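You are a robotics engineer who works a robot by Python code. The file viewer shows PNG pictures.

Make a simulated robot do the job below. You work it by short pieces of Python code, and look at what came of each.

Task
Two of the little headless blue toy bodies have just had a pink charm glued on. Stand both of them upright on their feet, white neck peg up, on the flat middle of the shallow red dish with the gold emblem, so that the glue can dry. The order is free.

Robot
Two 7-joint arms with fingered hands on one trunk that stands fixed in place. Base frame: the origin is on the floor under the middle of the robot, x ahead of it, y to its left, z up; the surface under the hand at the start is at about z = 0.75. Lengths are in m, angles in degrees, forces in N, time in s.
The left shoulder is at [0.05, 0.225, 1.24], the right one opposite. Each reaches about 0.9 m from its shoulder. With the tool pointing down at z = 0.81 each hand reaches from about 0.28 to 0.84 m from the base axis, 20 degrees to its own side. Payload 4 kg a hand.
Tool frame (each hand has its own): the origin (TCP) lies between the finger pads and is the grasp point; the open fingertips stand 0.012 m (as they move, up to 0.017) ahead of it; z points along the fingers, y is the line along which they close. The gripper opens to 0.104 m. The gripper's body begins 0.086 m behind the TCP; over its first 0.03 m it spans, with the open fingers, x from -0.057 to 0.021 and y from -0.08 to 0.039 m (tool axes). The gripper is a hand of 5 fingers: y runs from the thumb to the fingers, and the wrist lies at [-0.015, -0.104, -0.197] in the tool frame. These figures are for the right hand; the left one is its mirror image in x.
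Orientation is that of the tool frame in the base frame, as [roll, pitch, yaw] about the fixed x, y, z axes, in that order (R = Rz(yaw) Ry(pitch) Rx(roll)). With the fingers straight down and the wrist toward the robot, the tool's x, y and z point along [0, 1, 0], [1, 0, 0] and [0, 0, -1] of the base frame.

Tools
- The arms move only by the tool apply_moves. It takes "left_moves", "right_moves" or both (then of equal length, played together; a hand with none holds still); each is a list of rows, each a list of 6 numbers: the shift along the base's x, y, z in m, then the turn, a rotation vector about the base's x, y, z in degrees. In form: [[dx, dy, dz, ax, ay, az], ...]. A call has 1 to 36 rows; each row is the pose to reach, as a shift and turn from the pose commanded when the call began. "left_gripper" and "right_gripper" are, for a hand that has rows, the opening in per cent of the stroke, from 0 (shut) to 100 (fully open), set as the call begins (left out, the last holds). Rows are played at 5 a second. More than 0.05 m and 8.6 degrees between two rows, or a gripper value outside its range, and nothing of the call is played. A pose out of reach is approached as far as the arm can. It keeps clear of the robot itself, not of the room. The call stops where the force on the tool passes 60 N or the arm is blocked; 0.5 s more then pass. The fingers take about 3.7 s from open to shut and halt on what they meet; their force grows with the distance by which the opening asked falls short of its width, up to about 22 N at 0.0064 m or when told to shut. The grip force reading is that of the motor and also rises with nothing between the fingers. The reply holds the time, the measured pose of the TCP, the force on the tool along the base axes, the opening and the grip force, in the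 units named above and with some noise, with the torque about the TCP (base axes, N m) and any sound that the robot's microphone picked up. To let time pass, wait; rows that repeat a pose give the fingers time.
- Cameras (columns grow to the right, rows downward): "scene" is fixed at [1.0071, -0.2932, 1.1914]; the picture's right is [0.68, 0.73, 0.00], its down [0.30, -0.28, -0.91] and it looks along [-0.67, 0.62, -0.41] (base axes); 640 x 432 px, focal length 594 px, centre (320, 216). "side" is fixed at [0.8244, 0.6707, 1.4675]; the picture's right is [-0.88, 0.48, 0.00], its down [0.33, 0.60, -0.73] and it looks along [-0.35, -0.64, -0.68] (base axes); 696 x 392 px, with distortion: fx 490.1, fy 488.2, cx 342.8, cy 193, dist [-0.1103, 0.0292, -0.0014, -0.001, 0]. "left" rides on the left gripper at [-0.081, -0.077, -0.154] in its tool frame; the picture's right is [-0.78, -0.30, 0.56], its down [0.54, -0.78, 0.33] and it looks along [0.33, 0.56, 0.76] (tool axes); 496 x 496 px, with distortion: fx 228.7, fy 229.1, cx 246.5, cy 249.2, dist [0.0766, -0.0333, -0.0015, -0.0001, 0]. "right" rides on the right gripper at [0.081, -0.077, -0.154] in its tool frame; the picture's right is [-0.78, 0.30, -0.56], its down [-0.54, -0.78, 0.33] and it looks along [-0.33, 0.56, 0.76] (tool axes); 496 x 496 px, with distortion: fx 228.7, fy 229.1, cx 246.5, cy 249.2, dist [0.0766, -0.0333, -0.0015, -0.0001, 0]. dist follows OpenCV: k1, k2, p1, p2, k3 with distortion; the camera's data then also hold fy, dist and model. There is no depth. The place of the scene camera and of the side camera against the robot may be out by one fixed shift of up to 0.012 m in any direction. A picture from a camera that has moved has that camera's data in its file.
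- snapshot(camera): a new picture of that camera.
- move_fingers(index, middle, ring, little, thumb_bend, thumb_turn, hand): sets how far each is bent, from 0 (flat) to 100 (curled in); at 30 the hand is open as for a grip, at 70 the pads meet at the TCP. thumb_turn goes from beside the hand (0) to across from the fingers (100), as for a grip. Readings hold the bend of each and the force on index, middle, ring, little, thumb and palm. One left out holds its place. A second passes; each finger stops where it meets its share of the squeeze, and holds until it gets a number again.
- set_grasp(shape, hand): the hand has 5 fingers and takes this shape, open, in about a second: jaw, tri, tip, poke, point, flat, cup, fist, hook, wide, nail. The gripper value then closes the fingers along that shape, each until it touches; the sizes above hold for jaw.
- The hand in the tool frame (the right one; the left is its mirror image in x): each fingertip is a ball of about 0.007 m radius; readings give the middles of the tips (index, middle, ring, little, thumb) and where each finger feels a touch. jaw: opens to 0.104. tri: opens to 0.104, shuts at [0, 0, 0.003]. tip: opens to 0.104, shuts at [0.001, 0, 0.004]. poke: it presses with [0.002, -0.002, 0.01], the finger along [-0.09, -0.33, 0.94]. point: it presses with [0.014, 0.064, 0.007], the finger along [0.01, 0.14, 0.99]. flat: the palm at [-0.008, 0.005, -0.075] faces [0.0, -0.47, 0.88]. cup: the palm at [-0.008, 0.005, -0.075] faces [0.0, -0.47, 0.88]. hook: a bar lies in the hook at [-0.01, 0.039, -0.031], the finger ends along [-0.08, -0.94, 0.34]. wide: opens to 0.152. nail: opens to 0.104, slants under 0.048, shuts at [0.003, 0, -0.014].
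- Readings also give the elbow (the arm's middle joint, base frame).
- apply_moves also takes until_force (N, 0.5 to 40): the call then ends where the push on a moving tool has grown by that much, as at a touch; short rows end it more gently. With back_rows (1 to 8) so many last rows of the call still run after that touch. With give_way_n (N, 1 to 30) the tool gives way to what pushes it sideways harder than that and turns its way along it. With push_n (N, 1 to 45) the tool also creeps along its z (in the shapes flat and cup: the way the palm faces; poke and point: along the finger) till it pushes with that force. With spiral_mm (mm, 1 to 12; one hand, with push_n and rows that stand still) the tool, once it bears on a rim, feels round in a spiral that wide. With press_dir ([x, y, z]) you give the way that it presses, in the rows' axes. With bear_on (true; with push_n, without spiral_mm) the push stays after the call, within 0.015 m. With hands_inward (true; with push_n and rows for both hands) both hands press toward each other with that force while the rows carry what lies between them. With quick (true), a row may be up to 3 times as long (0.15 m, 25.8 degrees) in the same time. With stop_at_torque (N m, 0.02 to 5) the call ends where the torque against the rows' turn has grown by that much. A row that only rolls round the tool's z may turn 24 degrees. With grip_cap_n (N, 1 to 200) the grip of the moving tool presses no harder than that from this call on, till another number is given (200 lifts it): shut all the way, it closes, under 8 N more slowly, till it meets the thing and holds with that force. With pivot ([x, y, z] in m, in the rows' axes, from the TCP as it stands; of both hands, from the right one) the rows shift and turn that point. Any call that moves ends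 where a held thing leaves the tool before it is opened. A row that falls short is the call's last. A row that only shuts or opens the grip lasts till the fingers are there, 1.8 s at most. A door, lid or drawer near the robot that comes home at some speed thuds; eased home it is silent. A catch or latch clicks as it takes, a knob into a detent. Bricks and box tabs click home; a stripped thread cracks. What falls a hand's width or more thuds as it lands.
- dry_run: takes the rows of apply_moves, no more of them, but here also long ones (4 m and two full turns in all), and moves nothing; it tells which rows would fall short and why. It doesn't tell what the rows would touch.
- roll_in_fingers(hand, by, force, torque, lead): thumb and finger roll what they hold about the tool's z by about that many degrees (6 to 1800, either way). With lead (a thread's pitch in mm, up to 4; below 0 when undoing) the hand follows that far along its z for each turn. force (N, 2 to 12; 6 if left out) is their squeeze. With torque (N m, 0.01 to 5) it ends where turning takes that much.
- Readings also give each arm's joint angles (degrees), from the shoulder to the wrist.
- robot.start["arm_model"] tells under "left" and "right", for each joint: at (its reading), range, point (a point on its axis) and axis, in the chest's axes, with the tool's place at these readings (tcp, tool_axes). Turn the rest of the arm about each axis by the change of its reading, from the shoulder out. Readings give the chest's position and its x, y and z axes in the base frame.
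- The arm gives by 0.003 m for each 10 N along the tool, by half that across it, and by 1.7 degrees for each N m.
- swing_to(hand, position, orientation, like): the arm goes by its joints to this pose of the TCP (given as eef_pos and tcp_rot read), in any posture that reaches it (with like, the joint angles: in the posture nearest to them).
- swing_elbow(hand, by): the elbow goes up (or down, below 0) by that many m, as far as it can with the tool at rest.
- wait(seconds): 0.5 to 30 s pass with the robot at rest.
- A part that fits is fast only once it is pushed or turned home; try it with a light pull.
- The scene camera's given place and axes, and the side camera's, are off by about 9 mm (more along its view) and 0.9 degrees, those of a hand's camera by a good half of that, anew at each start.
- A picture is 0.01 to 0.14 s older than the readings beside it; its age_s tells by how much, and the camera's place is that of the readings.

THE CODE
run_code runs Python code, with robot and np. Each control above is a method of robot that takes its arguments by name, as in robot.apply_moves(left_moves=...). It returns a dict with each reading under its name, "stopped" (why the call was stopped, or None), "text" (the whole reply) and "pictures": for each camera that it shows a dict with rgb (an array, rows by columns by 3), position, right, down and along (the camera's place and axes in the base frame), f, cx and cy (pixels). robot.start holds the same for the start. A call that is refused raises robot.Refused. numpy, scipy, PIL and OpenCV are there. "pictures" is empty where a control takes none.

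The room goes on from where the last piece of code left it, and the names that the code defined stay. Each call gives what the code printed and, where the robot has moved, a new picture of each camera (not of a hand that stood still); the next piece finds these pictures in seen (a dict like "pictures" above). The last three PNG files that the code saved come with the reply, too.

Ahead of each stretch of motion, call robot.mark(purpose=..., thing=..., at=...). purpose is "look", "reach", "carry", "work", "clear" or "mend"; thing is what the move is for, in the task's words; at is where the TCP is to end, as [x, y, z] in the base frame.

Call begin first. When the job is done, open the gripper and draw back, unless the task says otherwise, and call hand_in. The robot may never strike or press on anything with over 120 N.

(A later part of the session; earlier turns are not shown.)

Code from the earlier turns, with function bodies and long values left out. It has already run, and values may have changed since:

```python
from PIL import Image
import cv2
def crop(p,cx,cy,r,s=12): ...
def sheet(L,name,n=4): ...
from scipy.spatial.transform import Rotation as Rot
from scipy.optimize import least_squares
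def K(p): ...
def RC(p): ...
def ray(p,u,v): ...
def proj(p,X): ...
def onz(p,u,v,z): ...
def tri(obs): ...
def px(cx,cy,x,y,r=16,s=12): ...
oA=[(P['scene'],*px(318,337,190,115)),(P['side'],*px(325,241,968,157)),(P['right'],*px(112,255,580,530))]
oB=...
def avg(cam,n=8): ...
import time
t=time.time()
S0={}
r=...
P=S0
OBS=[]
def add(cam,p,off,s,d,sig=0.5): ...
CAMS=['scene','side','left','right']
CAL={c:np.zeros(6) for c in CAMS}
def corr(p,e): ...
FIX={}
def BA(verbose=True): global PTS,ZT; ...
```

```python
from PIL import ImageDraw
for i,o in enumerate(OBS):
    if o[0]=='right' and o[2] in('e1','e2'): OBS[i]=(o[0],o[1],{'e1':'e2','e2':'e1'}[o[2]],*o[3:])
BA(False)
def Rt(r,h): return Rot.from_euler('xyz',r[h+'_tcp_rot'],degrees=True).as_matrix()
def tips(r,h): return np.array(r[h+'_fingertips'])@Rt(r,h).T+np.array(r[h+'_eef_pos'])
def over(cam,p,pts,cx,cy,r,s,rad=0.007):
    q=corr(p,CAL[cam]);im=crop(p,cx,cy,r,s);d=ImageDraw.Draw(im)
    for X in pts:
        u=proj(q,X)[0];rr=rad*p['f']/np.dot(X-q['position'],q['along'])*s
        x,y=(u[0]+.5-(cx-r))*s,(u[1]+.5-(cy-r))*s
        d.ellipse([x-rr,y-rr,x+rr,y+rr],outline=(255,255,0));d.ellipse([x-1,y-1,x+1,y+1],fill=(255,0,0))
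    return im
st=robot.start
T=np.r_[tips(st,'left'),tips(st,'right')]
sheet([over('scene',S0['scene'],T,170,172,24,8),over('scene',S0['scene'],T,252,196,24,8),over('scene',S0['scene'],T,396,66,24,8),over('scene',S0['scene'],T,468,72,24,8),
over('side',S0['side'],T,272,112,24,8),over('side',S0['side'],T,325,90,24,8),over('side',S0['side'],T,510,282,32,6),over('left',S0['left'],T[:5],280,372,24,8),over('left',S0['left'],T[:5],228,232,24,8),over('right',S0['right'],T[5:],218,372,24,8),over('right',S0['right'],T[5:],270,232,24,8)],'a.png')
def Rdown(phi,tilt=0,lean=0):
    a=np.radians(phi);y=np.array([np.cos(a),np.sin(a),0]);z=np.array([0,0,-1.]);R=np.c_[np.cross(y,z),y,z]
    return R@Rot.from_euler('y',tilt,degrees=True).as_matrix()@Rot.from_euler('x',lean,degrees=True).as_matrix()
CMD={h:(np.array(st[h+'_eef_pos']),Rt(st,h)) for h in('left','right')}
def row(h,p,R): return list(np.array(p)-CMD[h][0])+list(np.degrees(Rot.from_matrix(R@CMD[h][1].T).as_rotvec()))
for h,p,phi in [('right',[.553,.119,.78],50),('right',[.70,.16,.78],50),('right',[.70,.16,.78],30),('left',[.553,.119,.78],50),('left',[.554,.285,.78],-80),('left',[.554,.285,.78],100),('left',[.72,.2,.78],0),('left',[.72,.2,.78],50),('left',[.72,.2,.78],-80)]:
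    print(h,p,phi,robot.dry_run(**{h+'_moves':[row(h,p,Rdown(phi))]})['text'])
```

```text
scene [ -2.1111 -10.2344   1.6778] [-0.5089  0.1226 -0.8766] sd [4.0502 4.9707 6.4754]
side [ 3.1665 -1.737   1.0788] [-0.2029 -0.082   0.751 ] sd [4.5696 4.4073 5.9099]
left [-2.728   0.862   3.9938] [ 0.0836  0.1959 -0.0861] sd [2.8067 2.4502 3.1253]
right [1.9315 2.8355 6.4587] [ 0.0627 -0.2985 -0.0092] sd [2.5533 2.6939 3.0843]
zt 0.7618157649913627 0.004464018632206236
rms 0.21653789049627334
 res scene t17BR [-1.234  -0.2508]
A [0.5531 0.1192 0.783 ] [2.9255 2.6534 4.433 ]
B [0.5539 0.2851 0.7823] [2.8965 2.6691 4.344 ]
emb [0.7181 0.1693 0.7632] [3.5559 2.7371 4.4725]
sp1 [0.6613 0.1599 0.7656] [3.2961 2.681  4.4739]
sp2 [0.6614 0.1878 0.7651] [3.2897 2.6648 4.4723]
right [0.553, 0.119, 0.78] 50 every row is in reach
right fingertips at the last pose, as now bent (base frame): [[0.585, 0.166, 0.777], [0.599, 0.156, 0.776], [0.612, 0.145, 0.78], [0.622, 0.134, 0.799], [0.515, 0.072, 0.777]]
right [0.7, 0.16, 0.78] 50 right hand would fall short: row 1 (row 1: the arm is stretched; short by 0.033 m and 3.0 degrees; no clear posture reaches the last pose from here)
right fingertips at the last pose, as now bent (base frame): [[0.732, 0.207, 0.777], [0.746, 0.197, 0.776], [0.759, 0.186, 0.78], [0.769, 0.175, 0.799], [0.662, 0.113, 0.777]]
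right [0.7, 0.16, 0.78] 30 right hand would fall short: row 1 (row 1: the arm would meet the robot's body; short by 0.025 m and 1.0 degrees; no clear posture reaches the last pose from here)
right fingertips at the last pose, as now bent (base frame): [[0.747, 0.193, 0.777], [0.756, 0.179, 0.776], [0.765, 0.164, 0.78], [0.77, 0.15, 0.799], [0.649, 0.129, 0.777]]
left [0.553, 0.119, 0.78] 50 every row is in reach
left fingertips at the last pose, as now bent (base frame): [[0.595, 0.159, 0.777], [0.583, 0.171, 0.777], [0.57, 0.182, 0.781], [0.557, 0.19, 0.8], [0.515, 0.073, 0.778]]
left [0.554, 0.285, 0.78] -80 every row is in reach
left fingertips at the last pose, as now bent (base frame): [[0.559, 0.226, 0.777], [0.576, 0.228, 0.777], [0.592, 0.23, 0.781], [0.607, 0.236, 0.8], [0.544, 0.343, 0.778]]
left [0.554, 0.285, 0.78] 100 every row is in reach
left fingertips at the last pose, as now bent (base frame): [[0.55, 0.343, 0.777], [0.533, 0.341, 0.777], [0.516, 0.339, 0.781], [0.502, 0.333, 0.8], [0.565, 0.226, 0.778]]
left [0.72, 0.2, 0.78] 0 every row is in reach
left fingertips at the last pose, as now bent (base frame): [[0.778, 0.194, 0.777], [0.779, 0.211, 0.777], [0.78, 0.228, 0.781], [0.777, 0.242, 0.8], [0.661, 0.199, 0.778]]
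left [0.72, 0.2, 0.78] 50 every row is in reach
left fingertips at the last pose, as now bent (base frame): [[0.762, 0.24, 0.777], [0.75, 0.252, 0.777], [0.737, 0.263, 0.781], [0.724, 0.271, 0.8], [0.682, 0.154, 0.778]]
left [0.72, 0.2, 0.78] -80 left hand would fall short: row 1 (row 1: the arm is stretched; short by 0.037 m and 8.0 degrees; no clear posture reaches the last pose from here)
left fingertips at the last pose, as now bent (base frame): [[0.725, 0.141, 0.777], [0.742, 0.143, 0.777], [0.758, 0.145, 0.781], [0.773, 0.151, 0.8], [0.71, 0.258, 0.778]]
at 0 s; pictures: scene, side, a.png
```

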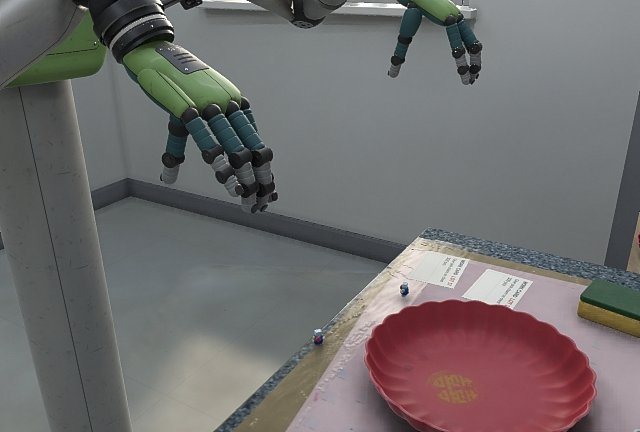

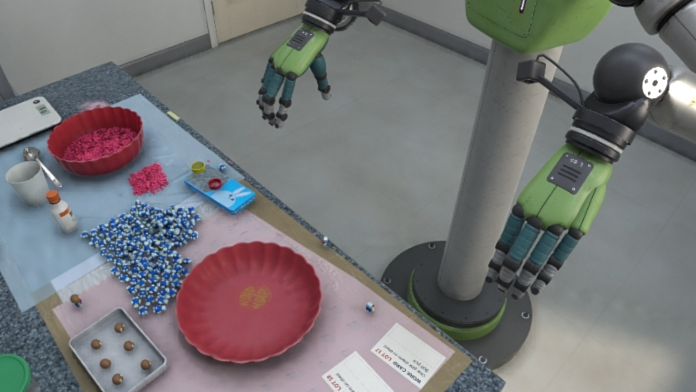

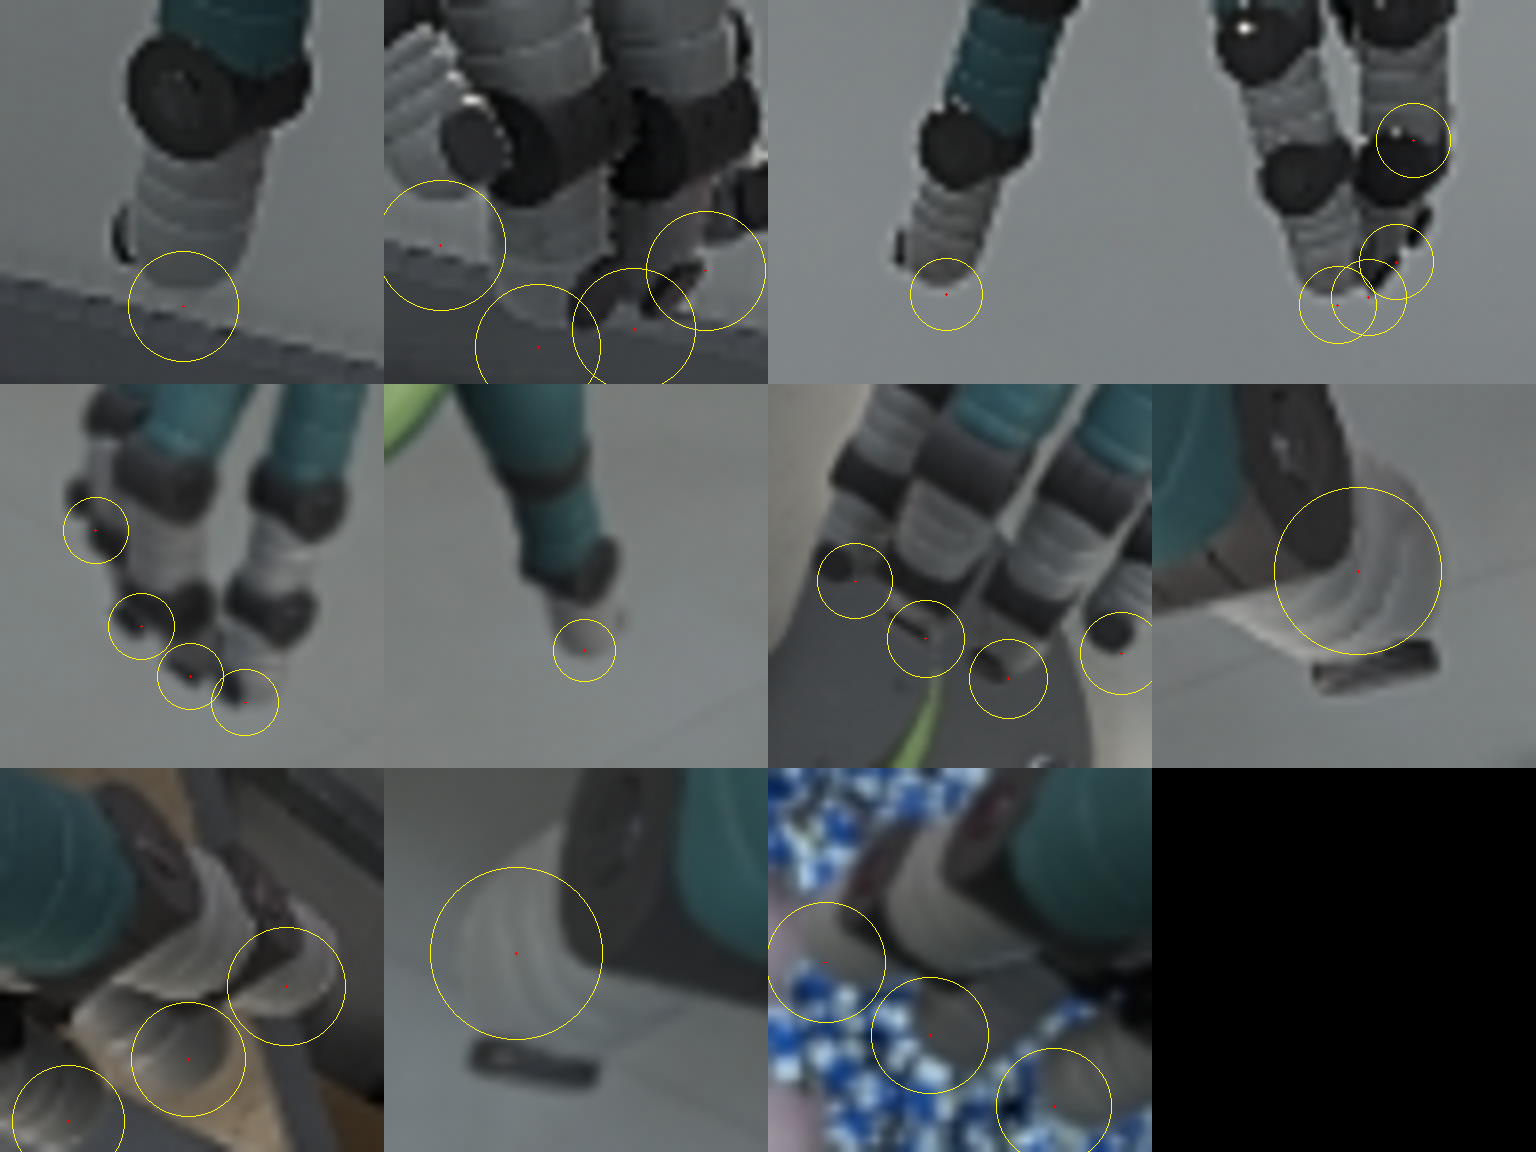

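```python
FIX.update(Lth0=T[4],Lix0=T[0],Rth0=T[9],Rix0=T[5],Rrg0=T[7],Lmi0=T[1],Rmi0=T[6])
add('scene',S0['scene'],(170-24,172-24),8,dict(Rth0=(188,235)),1.)
add('scene',S0['scene'],(252-24,196-24),8,dict(Rrg0=(165,268)),1.5)
add('scene',S0['scene'],(396-24,66-24),8,dict(Lth0=(174,251)),1.)
add('scene',S0['scene'],(468-24,72-24),8,dict(Lix0=(178,260)),1.)
add('side',S0['side'],(325-24,90-24),8,dict(Rth0=(204,243)),1.)
add('side',S0['side'],(272-24,112-24),8,dict(Rix0=(252,290)),1.)
add('left',S0['left'],(228-24,232-24),8,dict(Lix0=(280,192),Lmi0=(175,272)),1.5)
add('right',S0['right'],(270-24,232-24),8,dict(Rix0=(80,160),Rmi0=(195,245)),1.5)
BA(False)
def C(cam,S): return corr(S[cam],CAL[cam])
# dish rim
def redmask(p):
    a=p['rgb'].astype(float);return ((a[...,0]>1.35*a[...,1])&(a[...,0]>1.2*a[...,2])&(a[...,0]>60)).astype(np.uint8)
rim={}
for cam,seed in [('scene',(500,350)),('side',(240,325)),('right',(150,150))]:
    m=redmask(S0[cam]);n,l=cv2.connectedComponents(m);m=(l==l[seed[1],seed[0]]).astype(np.uint8)
    c=max(cv2.findContours(m,cv2.RETR_EXTERNAL,cv2.CHAIN_APPROX_NONE)[0],key=len)[:,0][::4]
    if cam=='scene': c=c[c[:,1]<385]
    rim[cam]=[ray(C(cam,S0),*u) for u in c]
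def fr(x):
    return np.array([np.linalg.norm((o+d*(x[2]-o[2])/d[2])[:2]-x[:2])-x[3] for cam in rim for o,d in rim[cam]])
s=least_squares(fr,[.73,.19,.78,.12]);print('dish',s.x,s.fun.std());DISH=s.x
def cen(p,cx,cy,r,fn):
    a=p['rgb'][cy-r:cy+r+1,cx-r:cx+r+1].astype(float);w=np.clip(fn(a),0,None)
    yy,xx=np.mgrid[cy-r:cy+r+1,cx-r:cx+r+1];return (w*xx).sum()/w.sum(),(w*yy).sum()/w.sum()
def pp(cx,cy,x,y): return (cx-16+(x%384)/12-.5, cy-16+(y%384)/12-.5)
sc,sd_,lf,rg=[C(c,S0) for c in CAMS]
for n,top,ob in [('A charm','A',[(sc,*pp(318,337,193,217)),(sd_,*pp(325,241,928,190)),(rg,*pp(112,255,635,562))]),
 ('A yellow','A',[(sc,*pp(318,337,133,202)),(rg,*pp(112,255,592,612))]),
 ('A lhand','A',[(sc,*pp(318,337,261,207)),(sd_,*pp(325,241,962,236))]),
 ('B charm','B',[(sc,*pp(404,289,546,170)),(rg,*pp(16,158,895,603)),(lf,*pp(442,237,1370,620))]),
 ('B lhand','B',[(sc,*pp(404,289,560,212)),(rg,*pp(16,158,1012,635)),(lf,*pp(442,237,1420,565))]),
 ('B rhand','B',[(sd_,*pp(369,307,1391,215)),(lf,*pp(442,237,1292,615))])]:
    X,e=tri(ob);d=X-PTS[top];print(n,d*1e3,np.degrees(np.arctan2(d[1],d[0])),e)
```

```text
scene [-3.6507 -2.0073 -1.283 ] [-0.459  -0.019  -0.7526] sd [2.4603 2.2649 2.9029]
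side [ 2.2405  3.8163 -1.8621] [-0.1375 -0.0817  0.7191] sd [3.7511 3.7334 2.6363]
left [-2.012   2.964   8.7236] [ 0.1504  0.1237 -0.1302] sd [1.3105 1.1688 1.8384]
right [-0.7092  5.7975 11.2905] [ 0.0888 -0.3135 -0.0171] sd [1.1832 1.1099 1.3786]
zt 0.7514378019423816 0.0012842770535233831
rms 0.25100407741755854
 res scene t17BR [-1.3419 -0.3528]
A [0.5544 0.1186 0.7727] [1.0158 0.8679 1.2818]
B [0.5552 0.2862 0.7721] [1.0209 1.0332 1.2709]
emb [0.7209 0.1691 0.7531] [1.2709 1.0652 1.4126]
sp1 [0.6636 0.1596 0.7554] [1.1643 0.9852 1.3736]
sp2 [0.6637 0.1879 0.7549] [1.1605 1.0084 1.3744]
dish [0.7321 0.1888 0.788  0.1213] 0.0014123392229739287
A charm [ 4.8224 -4.2815 -8.8027] -41.59947540304448 [array([0.2, 0.5]), array([ 0.2, -0.3]), array([-0.1, -0.2])]
A yellow [-2.6397 -6.4495 -9.0404] -112.25862399826403 [array([-0.2,  0.1]), array([-0. , -0.2])]
A lhand [  4.1567   5.3118 -11.7576] 51.95533011993877 [array([-0.1, -0.1]), array([-0.1,  0.1])]
B charm [-5.5907 -0.7291 -8.8492] -172.56956380820853 [array([ 0.2, -0. ]), array([-0.1,  0. ]), array([0.2, 0.1])]
B lhand [ 0.7209 -6.9074 -9.6362] -84.04193920861933 [array([-0.3,  0.2]), array([-0.4, -0.1]), array([-0.2, -0.4])]
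B rhand [-2.3913  5.6646 -9.1057] 112.8866020658964 [array([0.1, 0.1]), array([ 0.1, -0.1])]
at 0 s; pictures: none, as the robot has not moved
```

```python
from scipy.spatial.transform import Slerp
def ease(n):
    t=np.arange(1,n+1)/n;return .5*t+.5*(3*t**2-2*t**3) if n>2 else t
def bez(P,s):
    P=[np.array(p,float) for p in P]
    while len(P)>1: P=[a*(1-s)+b*s for a,b in zip(P,P[1:])]
    return P[0]
def path(h,p,R,n,via=(),rs=(0,1)):
    p0,R0=CMD[h];sl=Slerp([0,1],Rot.from_matrix([R0,R]))
    return [row(h,bez([p0,*via,p],s),sl(np.clip((s-rs[0])/(rs[1]-rs[0]),0,1)).as_matrix()) for s in ease(n)]
def show(r,h='left'):
    print('stopped',r['stopped'],'clock',r.get('clock'))
    for k in ['eef_pos','tcp_rot','wrist_force','grip_width','gripper_force','bend','finger forces','fingertips','joint angles','elbow']: print(k,r.get(h+'_'+k))
LOG=[]
def go(p,R,n,via=(),rs=(0,1),**kw):
    r=robot.apply_moves(left_moves=path('left',p,R,n,via,rs),**kw)
    CMD['left']=(np.array(p,float),R) if not r['stopped'] else (np.array(r['left_eef_pos']),Rt(r,'left'))
    LOG.append(r);show(r);return r
RB=Rdown(100)
tgt=[.555,.286,.825]
rows=path('left',tgt,RB,14,via=[[.555,.286,.93]])
d=robot.dry_run(left_moves=rows)['text'];print(d)
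assert 'every row' in d
robot.mark(purpose='reach',thing='first blue toy body with a pink charm',at=[.555,.286,.773])
r=robot.set_grasp(shape='tip',hand='left');show(r)
r1=go(tgt,RB,14,via=[[.555,.286,.93]],left_gripper=30)
S1={c:avg(c,4)[0] for c in['scene','side','left']}
```

```text
every row is in reach
left fingertips at the last pose, as now bent (base frame): [[0.551, 0.344, 0.822], [0.534, 0.342, 0.822], [0.517, 0.34, 0.826], [0.503, 0.334, 0.845], [0.566, 0.227, 0.823]]
stopped None clock 0.9
eef_pos [0.4544, 0.4499, 1.0267]
tcp_rot [-180.0, 0.1, 107.7]
wrist_force [-1.0, 0.2, -0.1]
grip_width 0.1033
gripper_force 0.0
bend [31.0, 90.0, 92.0, 92.0, 30.0, 97.0]
finger forces [0.0, 0.0, 0.0, 0.1, 0.0, 0.1]
fingertips [[-0.0014, 0.0574, 0.0024], [0.0083, -0.0039, -0.0417], [0.0246, -0.0075, -0.0505], [0.036, -0.0096, -0.0548], [-0.0002, -0.0586, 0.0022]]
joint angles [-2.0, 67.0, 14.2, 122.0, 50.9, -83.7, 40.2]
elbow [0.0671, 0.5505, 1.1059]
stopped None clock 4.1
eef_pos [0.556, 0.2841, 0.8231]
tcp_rot [-179.9, -0.1, -169.8]
wrist_force [0.1, 0.7, -0.4]
grip_width 0.0316
gripper_force 0.1
bend [57.0, 93.0, 95.0, 96.0, 57.0, 100.0]
finger forces [0.0, 0.0, 0.1, 0.1, 0.0, 0.0]
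fingertips [[0.0001, 0.0232, 0.0043], [0.0093, -0.0047, -0.0485], [0.0249, -0.0073, -0.0554], [0.0364, -0.0089, -0.0625], [0.0, -0.0237, 0.0033]]
joint angles [51.3, 29.6, -64.0, 77.5, 32.4, -115.2, 136.4]
elbow [0.2989, 0.3827, 1.0527]
at 4 s; pictures: scene, left, side
```

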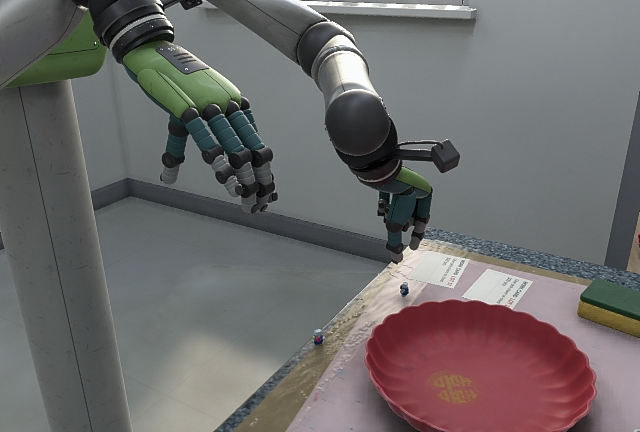

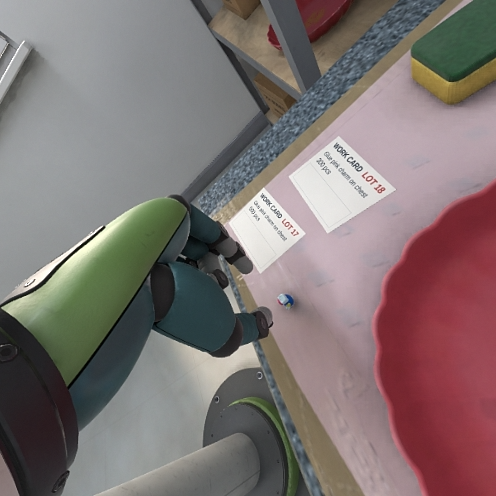

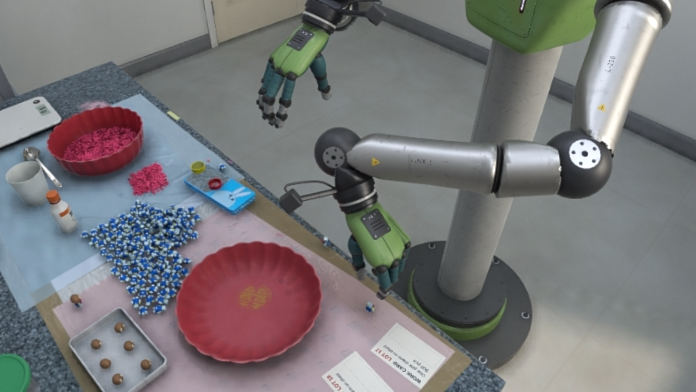

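```python
p0=st['pictures']['left'];R0=Rt(st,'left')
cam_t=R0.T@(p0['position']-np.array(st['left_eef_pos']));cam_R=RC(p0)@R0
print(cam_t,cam_R)
def tcp_from(p):
    R=RC(p).T@cam_R;return p['position']-R@cam_t,R
for p in [r1['pictures']['left'],S1['left'],seen['left']]:
    a,b=tcp_from(p);print(a,Rot.from_matrix(b).as_euler('xyz',degrees=True))
T1=tips(r1,'left')
Image.fromarray(S1['left']['rgb'][110:350,190:430]).resize((1440,1440),Image.BICUBIC).save('a.png')
sheet([over('scene',S1['scene'],T1[[0,4]],405,262,40,9),over('side',S1['side'],T1[[0,4]],372,286,40,9),over('left',S1['left'],T1[[0,4]],262,290,45,8),crop(S1['left'],286,300,18,20)],'b.png',2)
```

```text
[-0.0816 -0.0771 -0.1554] [[-0.7751 -0.2942  0.5591]
 [ 0.5341 -0.7778  0.3313]
 [ 0.3375  0.5554  0.7601]]
Traceback (most recent call last):
  File "code8", line 7, in <module>
    for p in [r1['pictures']['left'],S1['left'],seen['left']]:
              ~~~~~~~~~~~~~~^^^^^^^^
KeyError: 'left'
at 4 s; pictures: none, as the robot has not moved
```

```python
print(r1['pictures'].keys())
for p in [S1['left'],seen['left']]:
    a,b=tcp_from(p);print(a,Rot.from_matrix(b).as_euler('xyz',degrees=True))
T1=tips(r1,'left')
Image.fromarray(S1['left']['rgb'][110:350,190:430]).resize((1440,1440),Image.BICUBIC).save('a.png')
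sheet([over('scene',S1['scene'],T1[[0,4]],405,262,40,9),over('side',S1['side'],T1[[0,4]],372,286,40,9),over('left',S1['left'],T1[[0,4]],262,290,45,8),crop(S1['left'],286,300,18,20)],'b.png',2)
```

```text
dict_keys([])
[0.5547 0.2834 0.8231] [-179.9373    0.1163 -169.9513]
[0.5547 0.2834 0.8231] [-179.9373    0.1163 -169.9513]
at 4 s; pictures: a.png, b.png
```

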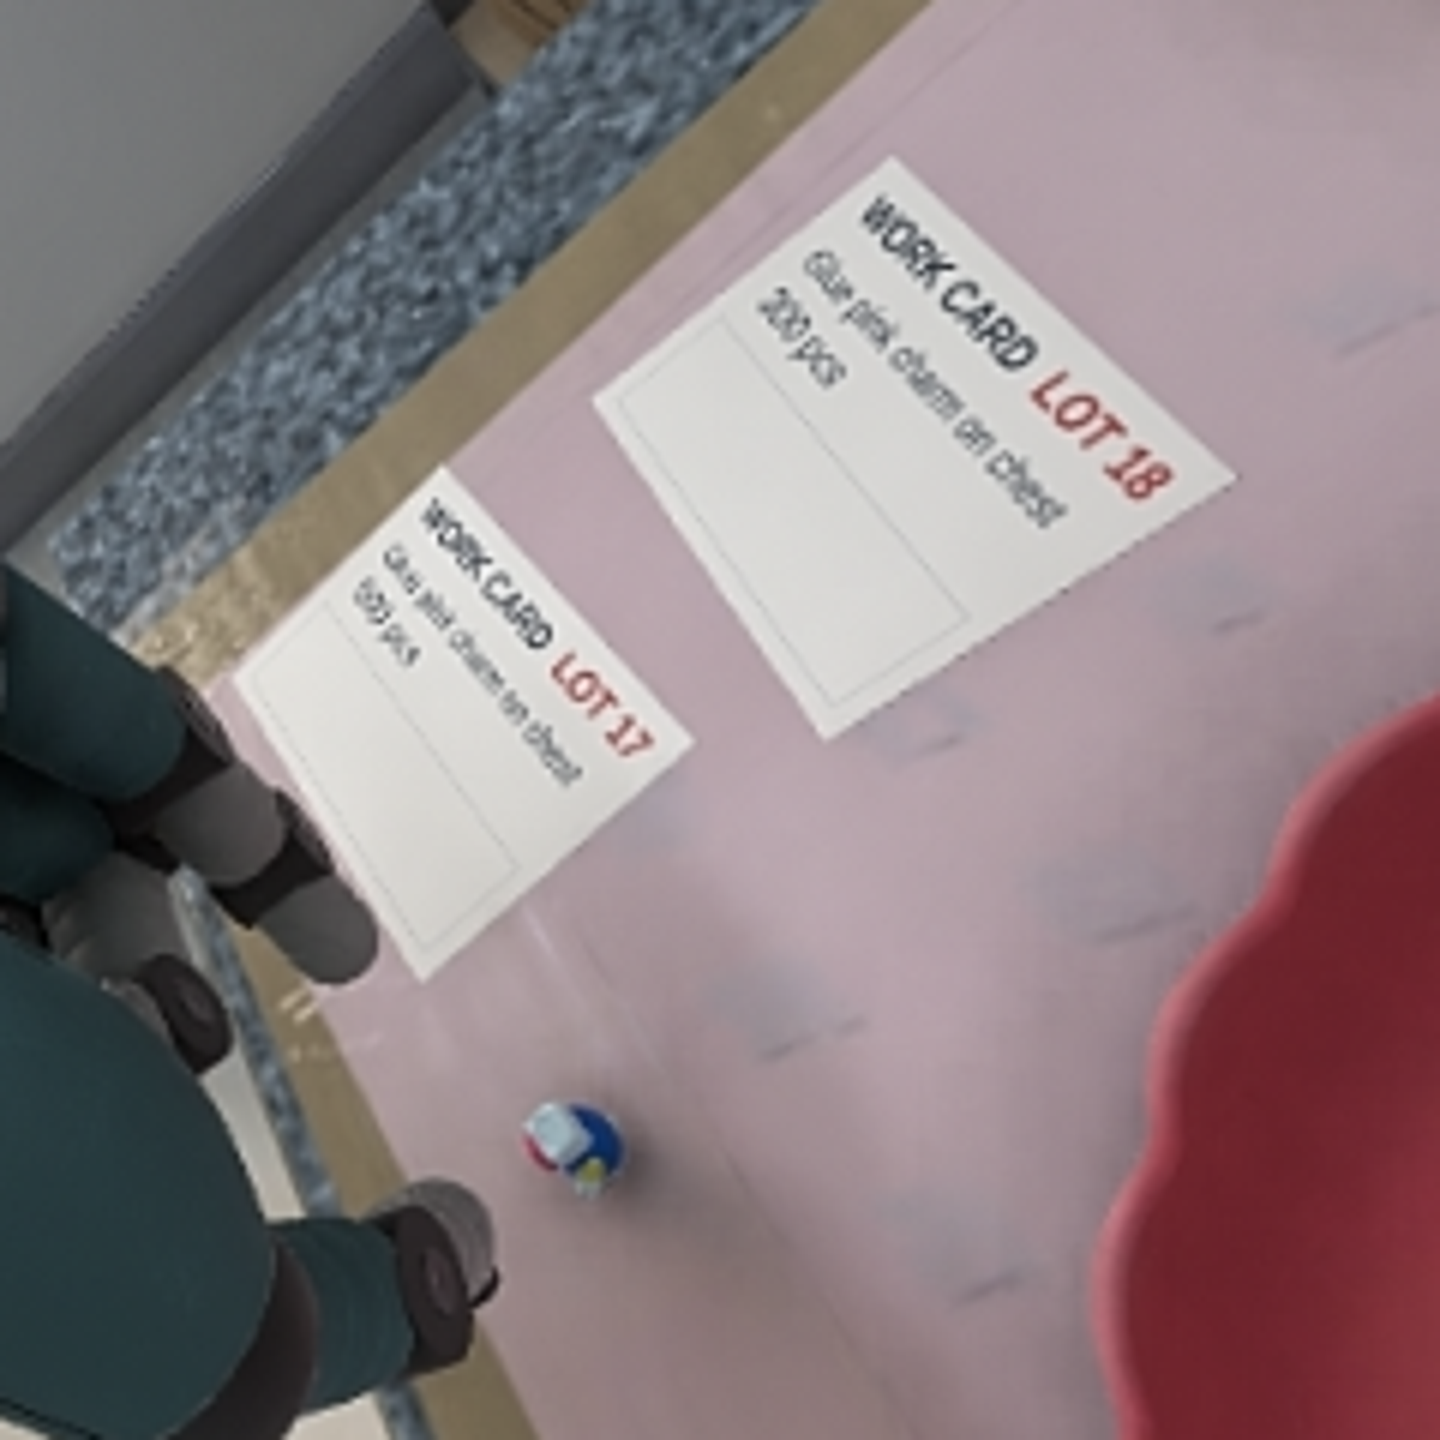

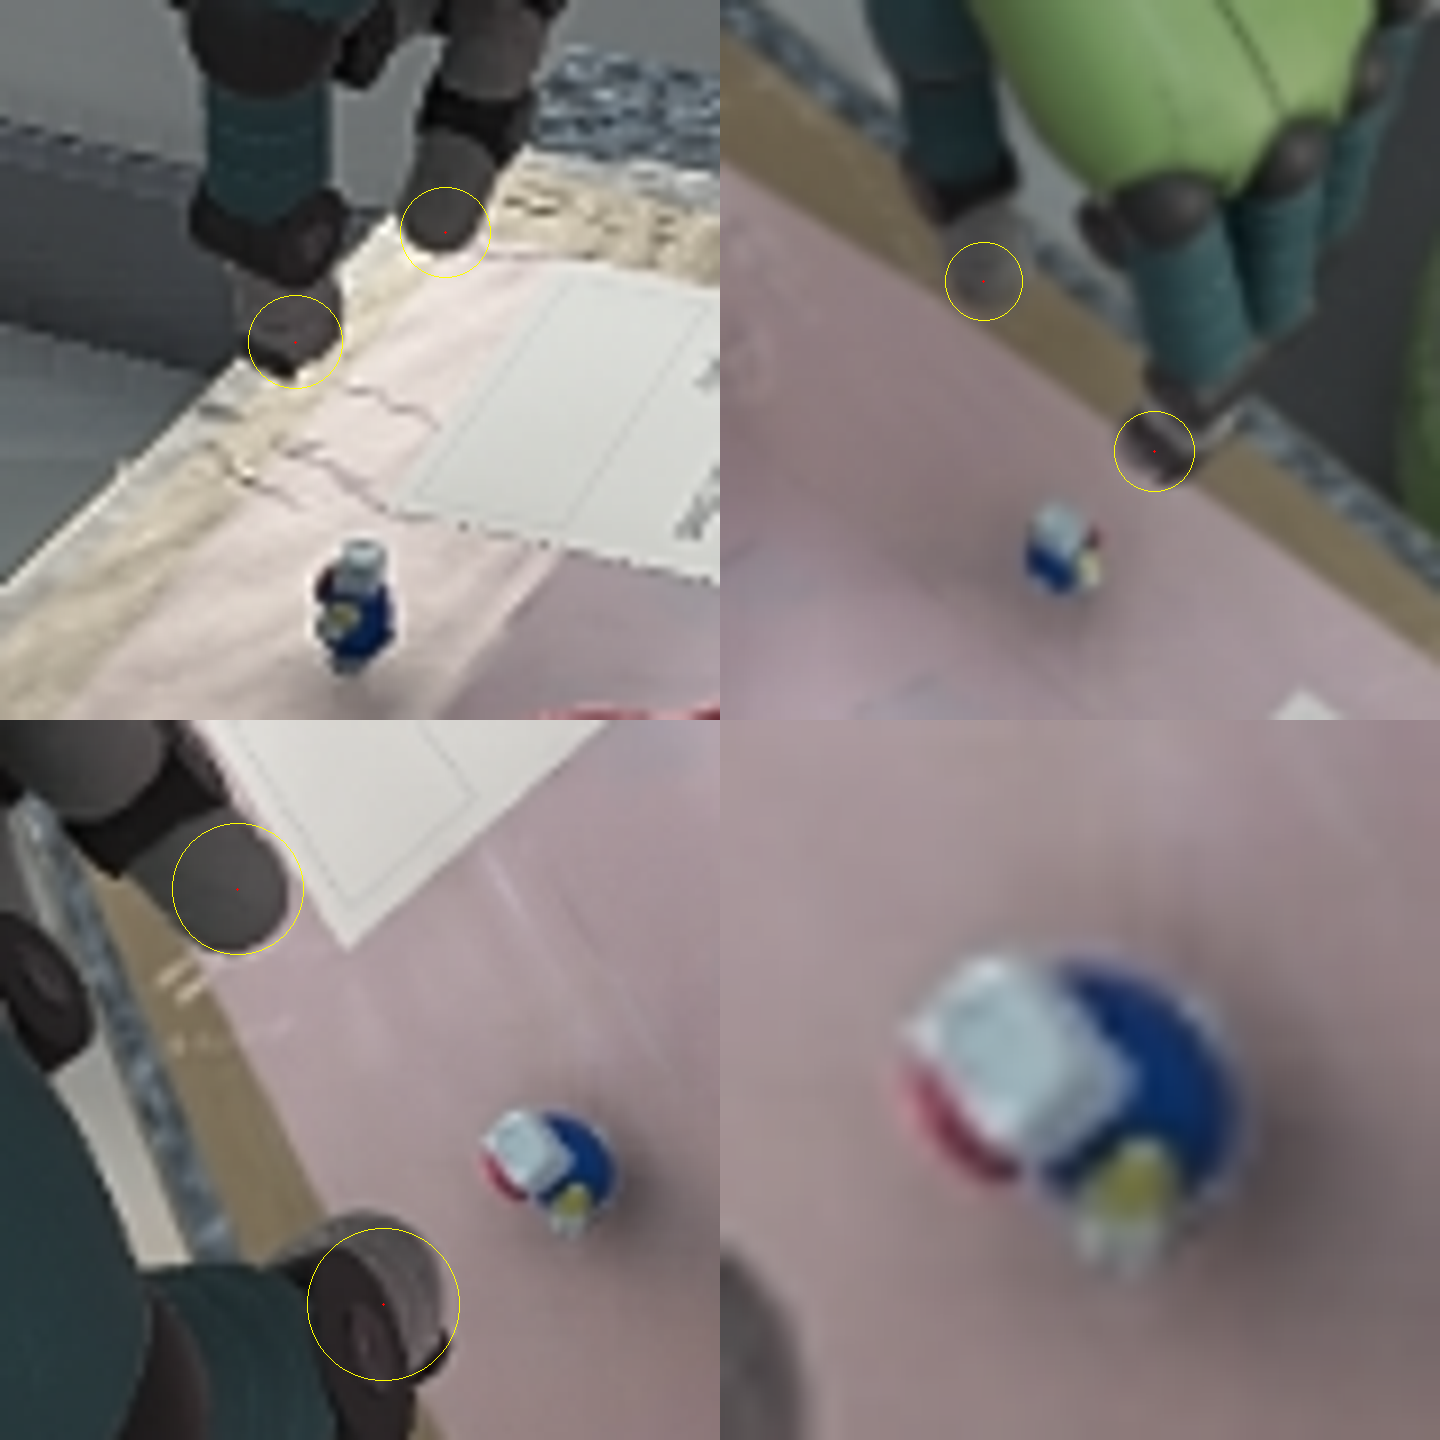

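```python
am=st['arm_model']['left']
cam_t=Rdown(17.76).T@(p0['position']-(np.array(am['tcp'])+[0,0,1.24]));cam_R=RC(p0)@Rdown(17.76);print(cam_t)
amr=st['arm_model']['right'];print(Rdown(17.73).T@(st['pictures']['right']['position']-(np.array(amr['tcp'])+[0,0,1.24])))
def FK(q):
    M=np.eye(3);t=np.zeros(3)
    for a,pt,q0,qi in zip(am['axis'],am['point'],am['at'],q):
        a=np.array(a)/np.linalg.norm(a);Ri=Rot.from_rotvec(a*np.radians(qi-q0)).as_matrix();pt=np.array(pt)
        t=t+M@(pt-Ri@pt);M=M@Ri
    return M@np.array(am['tcp'])+t+[0,0,1.24],M@np.array(am['tool_axes']).T
print(FK(r1['left_joint angles'])[0],tcp_from(S1['left'])[0],tcp_from(S0['left'])[0],tcp_from(p0)[0])
a,b=tcp_from(S1['left']);T1=np.array(r1['left_fingertips'])@b.T+a
FIX.update(Lix1=T1[0],Lth1=T1[4])
add('left',S1['left'],(190,110),6,dict(t17TL=(443,463),t17TR=(696,742),t17BR=(422,983),t17BL=(228,677),t18TL=(891,155),t18TR=(1239,477),t18BR=(826,742),t18BL=(591,400)),.35)
add('left',S1['left'],(268,282),20,dict(B=(272,318)),.5)
add('left',S1['left'],(217,245),8,dict(Lix1=(229,168)),.7)
add('scene',S1['scene'],(365,222),9,dict(Lix1=(447,212),Lth1=(290,322)),.7)
add('side',S1['side'],(332,246),9,dict(Lth1=(262,268)),.8)
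BA(False)
q=C('left',S1)
cs=np.array([onz(q,268+x/20-.5,282+y/20-.5,PTS['B'][2]) for x,y in [(180,312),(275,228),(365,328),(275,410)]])
print((cs-PTS['B'])*1e3)
for i in range(4):
    d=cs[(i+1)%4]-cs[i];print(np.linalg.norm(d)*1e3,np.degrees(np.arctan2(d[1],d[0])))
```

```text
[-0.0805 -0.0774 -0.155 ]
[ 0.0807 -0.0765 -0.1553]
[0.5549 0.2843 0.8249] [0.5554 0.2838 0.8236] [0.4549 0.4493 1.0272] [0.4549 0.4493 1.0272]
scene [-1.7184 -1.6449 -4.8934] [-0.3929  0.1537 -0.8991] sd [2.2949 2.0638 2.1464]
side [ 2.3641  4.726  -3.0622] [-0.1568 -0.0505  0.6859] sd [3.7107 3.4233 1.8012]
left [-1.8543  2.7704  7.9   ] [ 0.2443  0.1205 -0.148 ] sd [0.7342 0.6811 0.9897]
right [-0.9258  6.3332 11.6149] [ 0.1464 -0.3926  0.0582] sd [1.1384 1.0824 1.2991]
zt 0.7491084538659372 0.0007998048077621335
rms 0.30110975820809344
 res scene t17BR [-1.6415 -0.3196]
A [0.5545 0.1177 0.7709] [0.7486 0.6518 0.941 ]
B [0.5555 0.2856 0.7701] [0.5513 0.4674 0.8444]
emb [0.7218 0.1684 0.751 ] [0.7393 0.7605 1.1075]
sp1 [0.6642 0.1589 0.7534] [0.7276 0.7033 1.0561]
sp2 [0.6643 0.1872 0.7528] [0.7    0.6942 1.0445]
[[-4.3385  1.8549  0.    ]
 [ 1.5714  4.2466  0.    ]
 [ 4.8419 -1.7583  0.    ]
 [-0.6511 -4.1213  0.    ]]
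6.375531102967894 22.032234170882962
6.8376981256242955 -61.425290792445004
5.979677443699611 -156.72337865621472
7.022259568106433 121.67573123857524
at 4 s; pictures: none, as the robot has not moved
```

```python
from scipy.ndimage import gaussian_filter
SS=5
def view(cam,p,X,r=15):
    q=corr(p,CAL[cam]);u=np.round(proj(q,X-[0,0,.01])[0]).astype(int);u[0]=max(u[0],r)
    img=p['rgb'][u[1]-r:u[1]+r,u[0]-r:u[0]+r].astype(float)
    g=(np.arange(2*r*SS)+.5)/SS-.5-r
    uu,vv=np.meshgrid(u[0]+g,u[1]+g)
    x=cv2.undistortPoints(np.c_[uu.ravel(),vv.ravel()][:,None],K(q),np.array(q.get('dist',np.zeros(5)),float))[:,0]
    D=np.c_[x,np.ones(len(x))]@RC(q);D/=np.linalg.norm(D,axis=1)[:,None]
    return dict(cam=cam,img=img,o=q['position'],D=D,r=r,R=RC(q),blur={'scene':.35,'left':.4,'right':.75,'side':.7}[cam])
def hit_ell(o,D,c,rad):
    o2=(o-c)/rad;D2=D/rad;a=(D2**2).sum(1);b=D2@o2;cc=o2@o2-1;dd=b*b-a*cc
    return np.where(dd>0,(-b-np.sqrt(np.abs(dd)))/a,np.inf)
def hit_box(o,D,c,h):
    t1=(c-h-o)/D;t2=(c+h-o)/D;tn=np.minimum(t1,t2);t=tn.max(1)
    return np.where(t<np.maximum(t1,t2).min(1),t,np.inf),tn.argmax(1)
G0=dict(px=3.1,py=3.6,ph=6,tx=0,tz=-11.5,ta=5.5,tb=6.3,tc=6.5,yx=.5,yy=6.5,yz=-9,yr=2.2,hx=1.5,hy=6.8,hz=-12,hr=2.2,cx=5.5,cy=-1,cz=-8.8,cr=3,fx=.5,fy=3,fz=-19,fa=3.5)
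def render(v,X,yaw,g,sh=(0,0)):
    R=Rot.from_euler('z',yaw,degrees=True).as_matrix();o=((v['o']-X)*1e3+sh[0]*v['R'][0]+sh[1]*v['R'][1])@R;D=v['D']@R;A=np.array
    tb,ax=hit_box(o,D,A([0,0,-g['ph']/2]),A([g['px'],g['py'],g['ph']/2]))
    two=lambda x,y,z,r:np.minimum(hit_ell(o,D,A([x,y,z]),r),hit_ell(o,D,A([x,-y,z]),r))
    Ts=[np.full(len(D),1e9),np.where(ax==2,tb,np.inf),np.where(ax!=2,tb,np.inf),hit_ell(o,D,A([g['tx'],0,g['tz']]),A([g['ta'],g['tb'],g['tc']])),two(g['yx'],g['yy'],g['yz'],np.ones(3)*g['yr']),two(g['hx'],g['hy'],g['hz'],np.ones(3)*g['hr']),hit_ell(o,D,A([g['cx'],g['cy'],g['cz']]),A([1.4,g['cr'],g['cr']])),two(g['fx'],g['fy'],g['fz'],A([g['fa'],2.5,2]))]
    lab=np.argmin(Ts,0);n=2*v['r']
    M=np.stack([cv2.GaussianBlur((lab==k).reshape(n*SS,n*SS).astype(np.float32),(0,0),v['blur']*SS).reshape(n,SS,n,SS).mean((1,3)) for k in range(8)],-1)
    return M
PRI=np.array([[175,195,200],[135,150,158],[18,45,105],[140,140,80],[140,150,155],[140,35,65],[85,90,95]],float)
def shade(v,M):
    y=(v['img']-M[...,:1]*v['bg']).reshape(-1,3);A=M[...,1:].reshape(-1,7);lam=3.
    c=np.linalg.solve(A.T@A+lam*np.eye(7),A.T@y+lam*PRI)
    return M[...,:1]*v['bg']+M[...,1:]@c,np.sqrt(lam)*(c-PRI)
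def setbg(v,X,yaw,g):
    M=render(v,X,yaw,g);m=cv2.dilate((M[...,0]<.9).astype(np.uint8),np.ones((3,3),np.uint8))
    v['bg']=cv2.inpaint(v['img'].astype(np.uint8),m,2,cv2.INPAINT_NS).astype(float)
V=[('A',view(c,S0[c],PTS['A'])) for c in['scene','side','right']]+[('B',view(c,S0[c],PTS['B'])) for c in CAMS]+[('B',view('left',S1['left'],PTS['B']))]
Y0=dict(A=-30,B=200)
for n,v in V: setbg(v,PTS[n],Y0[n],G0)
keys=list(G0);nk=len(keys)
def fv(x,i):
    n,v=V[i];g=dict(zip(keys,x[:nk]))
    im,pr=shade(v,render(v,PTS[n],Y0[n]+10*x[nk+'AB'.index(n)],g,x[nk+2+2*i:nk+4+2*i]));return im,np.r_[(im-v['img']).ravel(),pr.ravel()]/25
x0=np.r_[[G0[k] for k in keys],0,0,np.zeros(2*len(V))]
def ff(x): return np.concatenate([fv(x,i)[1] for i in range(len(V))]+[(x-x0)/1.])
x=x0.copy();t=time.time()
for it in range(6):
    r0=ff(x);J=np.stack([(ff(x+.2*e)-ff(x-.2*e))/.4 for e in np.eye(len(x))],1)
    x=x-np.linalg.solve(J.T@J+np.eye(len(x)),J.T@r0);print(it,r0@r0,time.time()-t)
G=dict(zip(keys,x[:nk].round(2)));print({k:float(v) for k,v in G.items()},Y0['A']+10*x[nk],Y0['B']+10*x[nk+1],x[nk+2:])
U=lambda a:Image.fromarray(np.clip(a,0,255).astype(np.uint8)).resize((360,360),Image.BICUBIC)
sheet([U(v['img']) for n,v in V[:4]]+[U(fv(x,i)[0]) for i in range(4)]+[U(v['img']) for n,v in V[4:]]+[U(fv(x,i)[0]) for i in range(4,8)],'a.png')
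def IK(p,R,q0):
    def f(q):
        a,b=FK(q);return np.r_[(a-p)*1e3,np.degrees(Rot.from_matrix(b@R.T).as_rotvec())*3,(q-q0)*.01]
    return least_squares(f,q0).x
q1=np.array(r1['left_joint angles'])
for z in(.79,.7635):
    for phi in(100,105,110): print(z,phi,IK([.555,.285,z],Rdown(phi),q1).round(1))
```

```text
0 2360.642659999897 4.26114296913147
1 1657.7535162514182 8.827985525131226
2 1510.3902653145333 13.582417249679565
3 1486.7921118624995 18.383851528167725
4 1485.197512013411 23.197537899017334
5 1500.3393962841526 28.487658977508545
{'px': 3.2, 'py': 3.81, 'ph': 5.85, 'tx': -0.12, 'tz': -12.07, 'ta': 5.32, 'tb': 6.39, 'tc': 8.14, 'yx': 0.18, 'yy': 5.43, 'yz': -8.72, 'yr': 2.23, 'hx': 2.24, 'hy': 6.81, 'hz': -10.66, 'hr': 1.86, 'cx': 5.32, 'cy': -1.23, 'cz': -8.17, 'cr': 3.66, 'fx': 0.26, 'fy': 3.03, 'fz': -19.28, 'fa': 2.86} -26.976875536705393 199.02478467161683 [ 0.2949 -0.3668 -0.0882 -0.6926 -0.2047 -0.345   0.7749 -0.3733  0.519   0.2422 -0.3977  0.1013 -0.5141 -0.8213 -0.3592 -0.3095]
0.79 100 [  49.5   28.2  -65.3   73.3   30.9 -110.7  136.5]
0.79 105 [  49.5   26.8  -63.8   70.7   31.7 -112.2  139.5]
0.79 110 [  49.7   25.5  -62.3   68.1   32.4 -113.6  142.5]
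0.7635 100 [  48.2   26.7  -66.1   69.4   29.9 -107.2  136.6]
0.7635 105 [  48.4   25.3  -64.7   66.8   30.7 -108.6  139.5]
0.7635 110 [  48.6   24.   -63.2   64.1   31.5 -110.   142.4]
at 4 s; pictures: a.png
```

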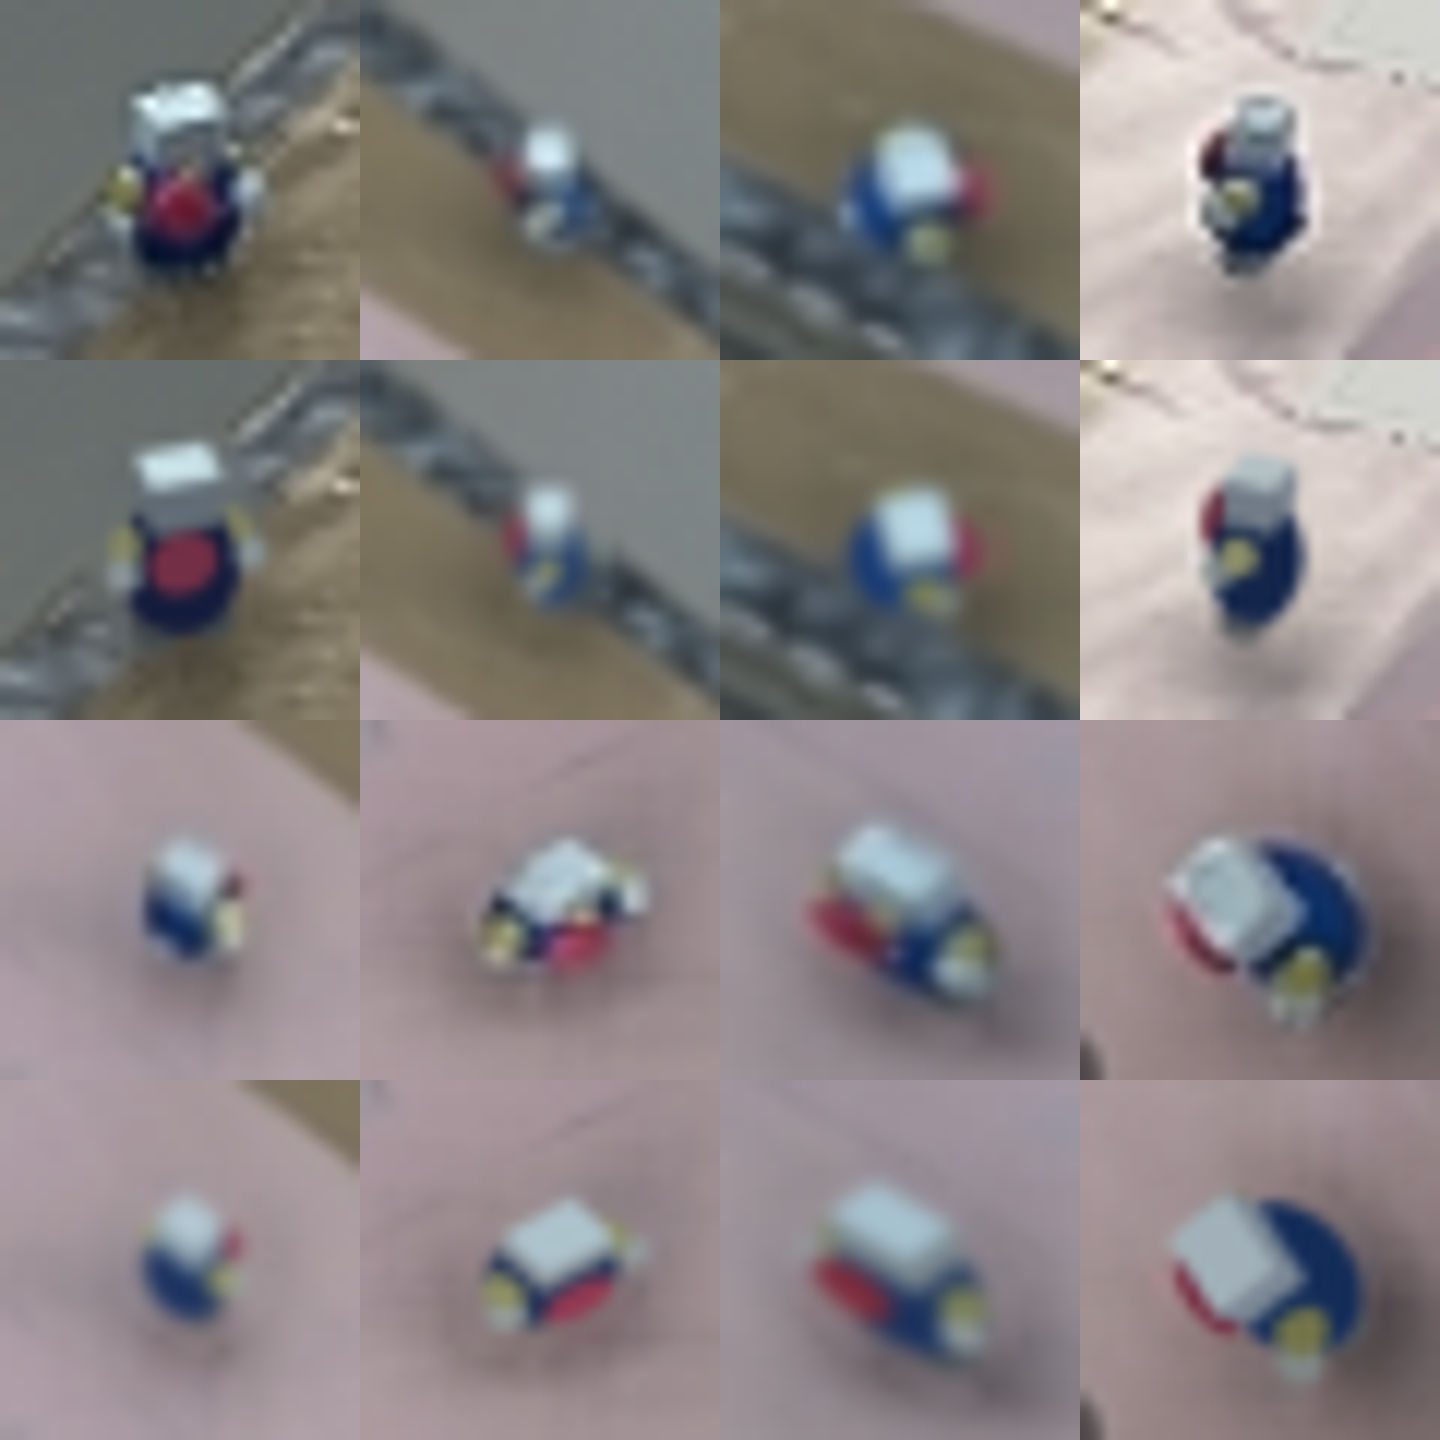

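```python
def dirv(a): return np.array([np.cos(np.radians(a)),np.sin(np.radians(a)),0])
gB=PTS['B']+.0012*dirv(199);RB=Rdown(109)
r2=go([gB[0],gB[1],.767],RB,8,via=[[gB[0],gB[1],.80]],rs=(.2,.85))
S2={c:avg(c,4)[0] for c in['scene','side','left']}
def tipsS(r,S):
    a,b=tcp_from(S['left']);return np.array(r['left_fingertips'])@b.T+a
def look(r,S,name='a.png',X=None):
    Tt=tipsS(r,S);a=tcp_from(S['left'])[0];print('tcp',a,'cmd',CMD['left'][0],'fk',FK(r['left_joint angles'])[0]);L=[];L2=[]
    for c,rr,s in[('scene',32,8),('side',32,8),('left',42,6)]:
        u=np.round(proj(C(c,S),a if X is None else X)[0]).astype(int)
        L.append(crop(S[c],*u,rr,s));L2.append(over(c,S[c],Tt[[0,4]],*u,rr,s))
    sheet(L+L2,name,3)
look(r2,S2)
```

```text
stopped None clock 6.2
eef_pos [0.555, 0.2849, 0.7685]
tcp_rot [-180.0, -0.2, -160.9]
wrist_force [-0.6, 1.3, 0.1]
grip_width 0.0316
gripper_force 0.1
bend [57.0, 93.0, 95.0, 96.0, 57.0, 100.0]
finger forces [0.0, 0.0, 0.0, 0.0, 0.0, 0.0]
fingertips [[0.0001, 0.0232, 0.0043], [0.0093, -0.0047, -0.0485], [0.0249, -0.0073, -0.0554], [0.0364, -0.0089, -0.0625], [0.0, -0.0237, 0.0033]]
joint angles [48.2, 24.3, -62.3, 65.4, 30.7, -110.7, 141.3]
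elbow [0.299, 0.352, 1.0295]
tcp [0.5548 0.286  0.7664] cmd [0.5543 0.2852 0.767 ] fk [0.5543 0.2848 0.7679]
at 6 s; pictures: scene, left, side, a.png
```

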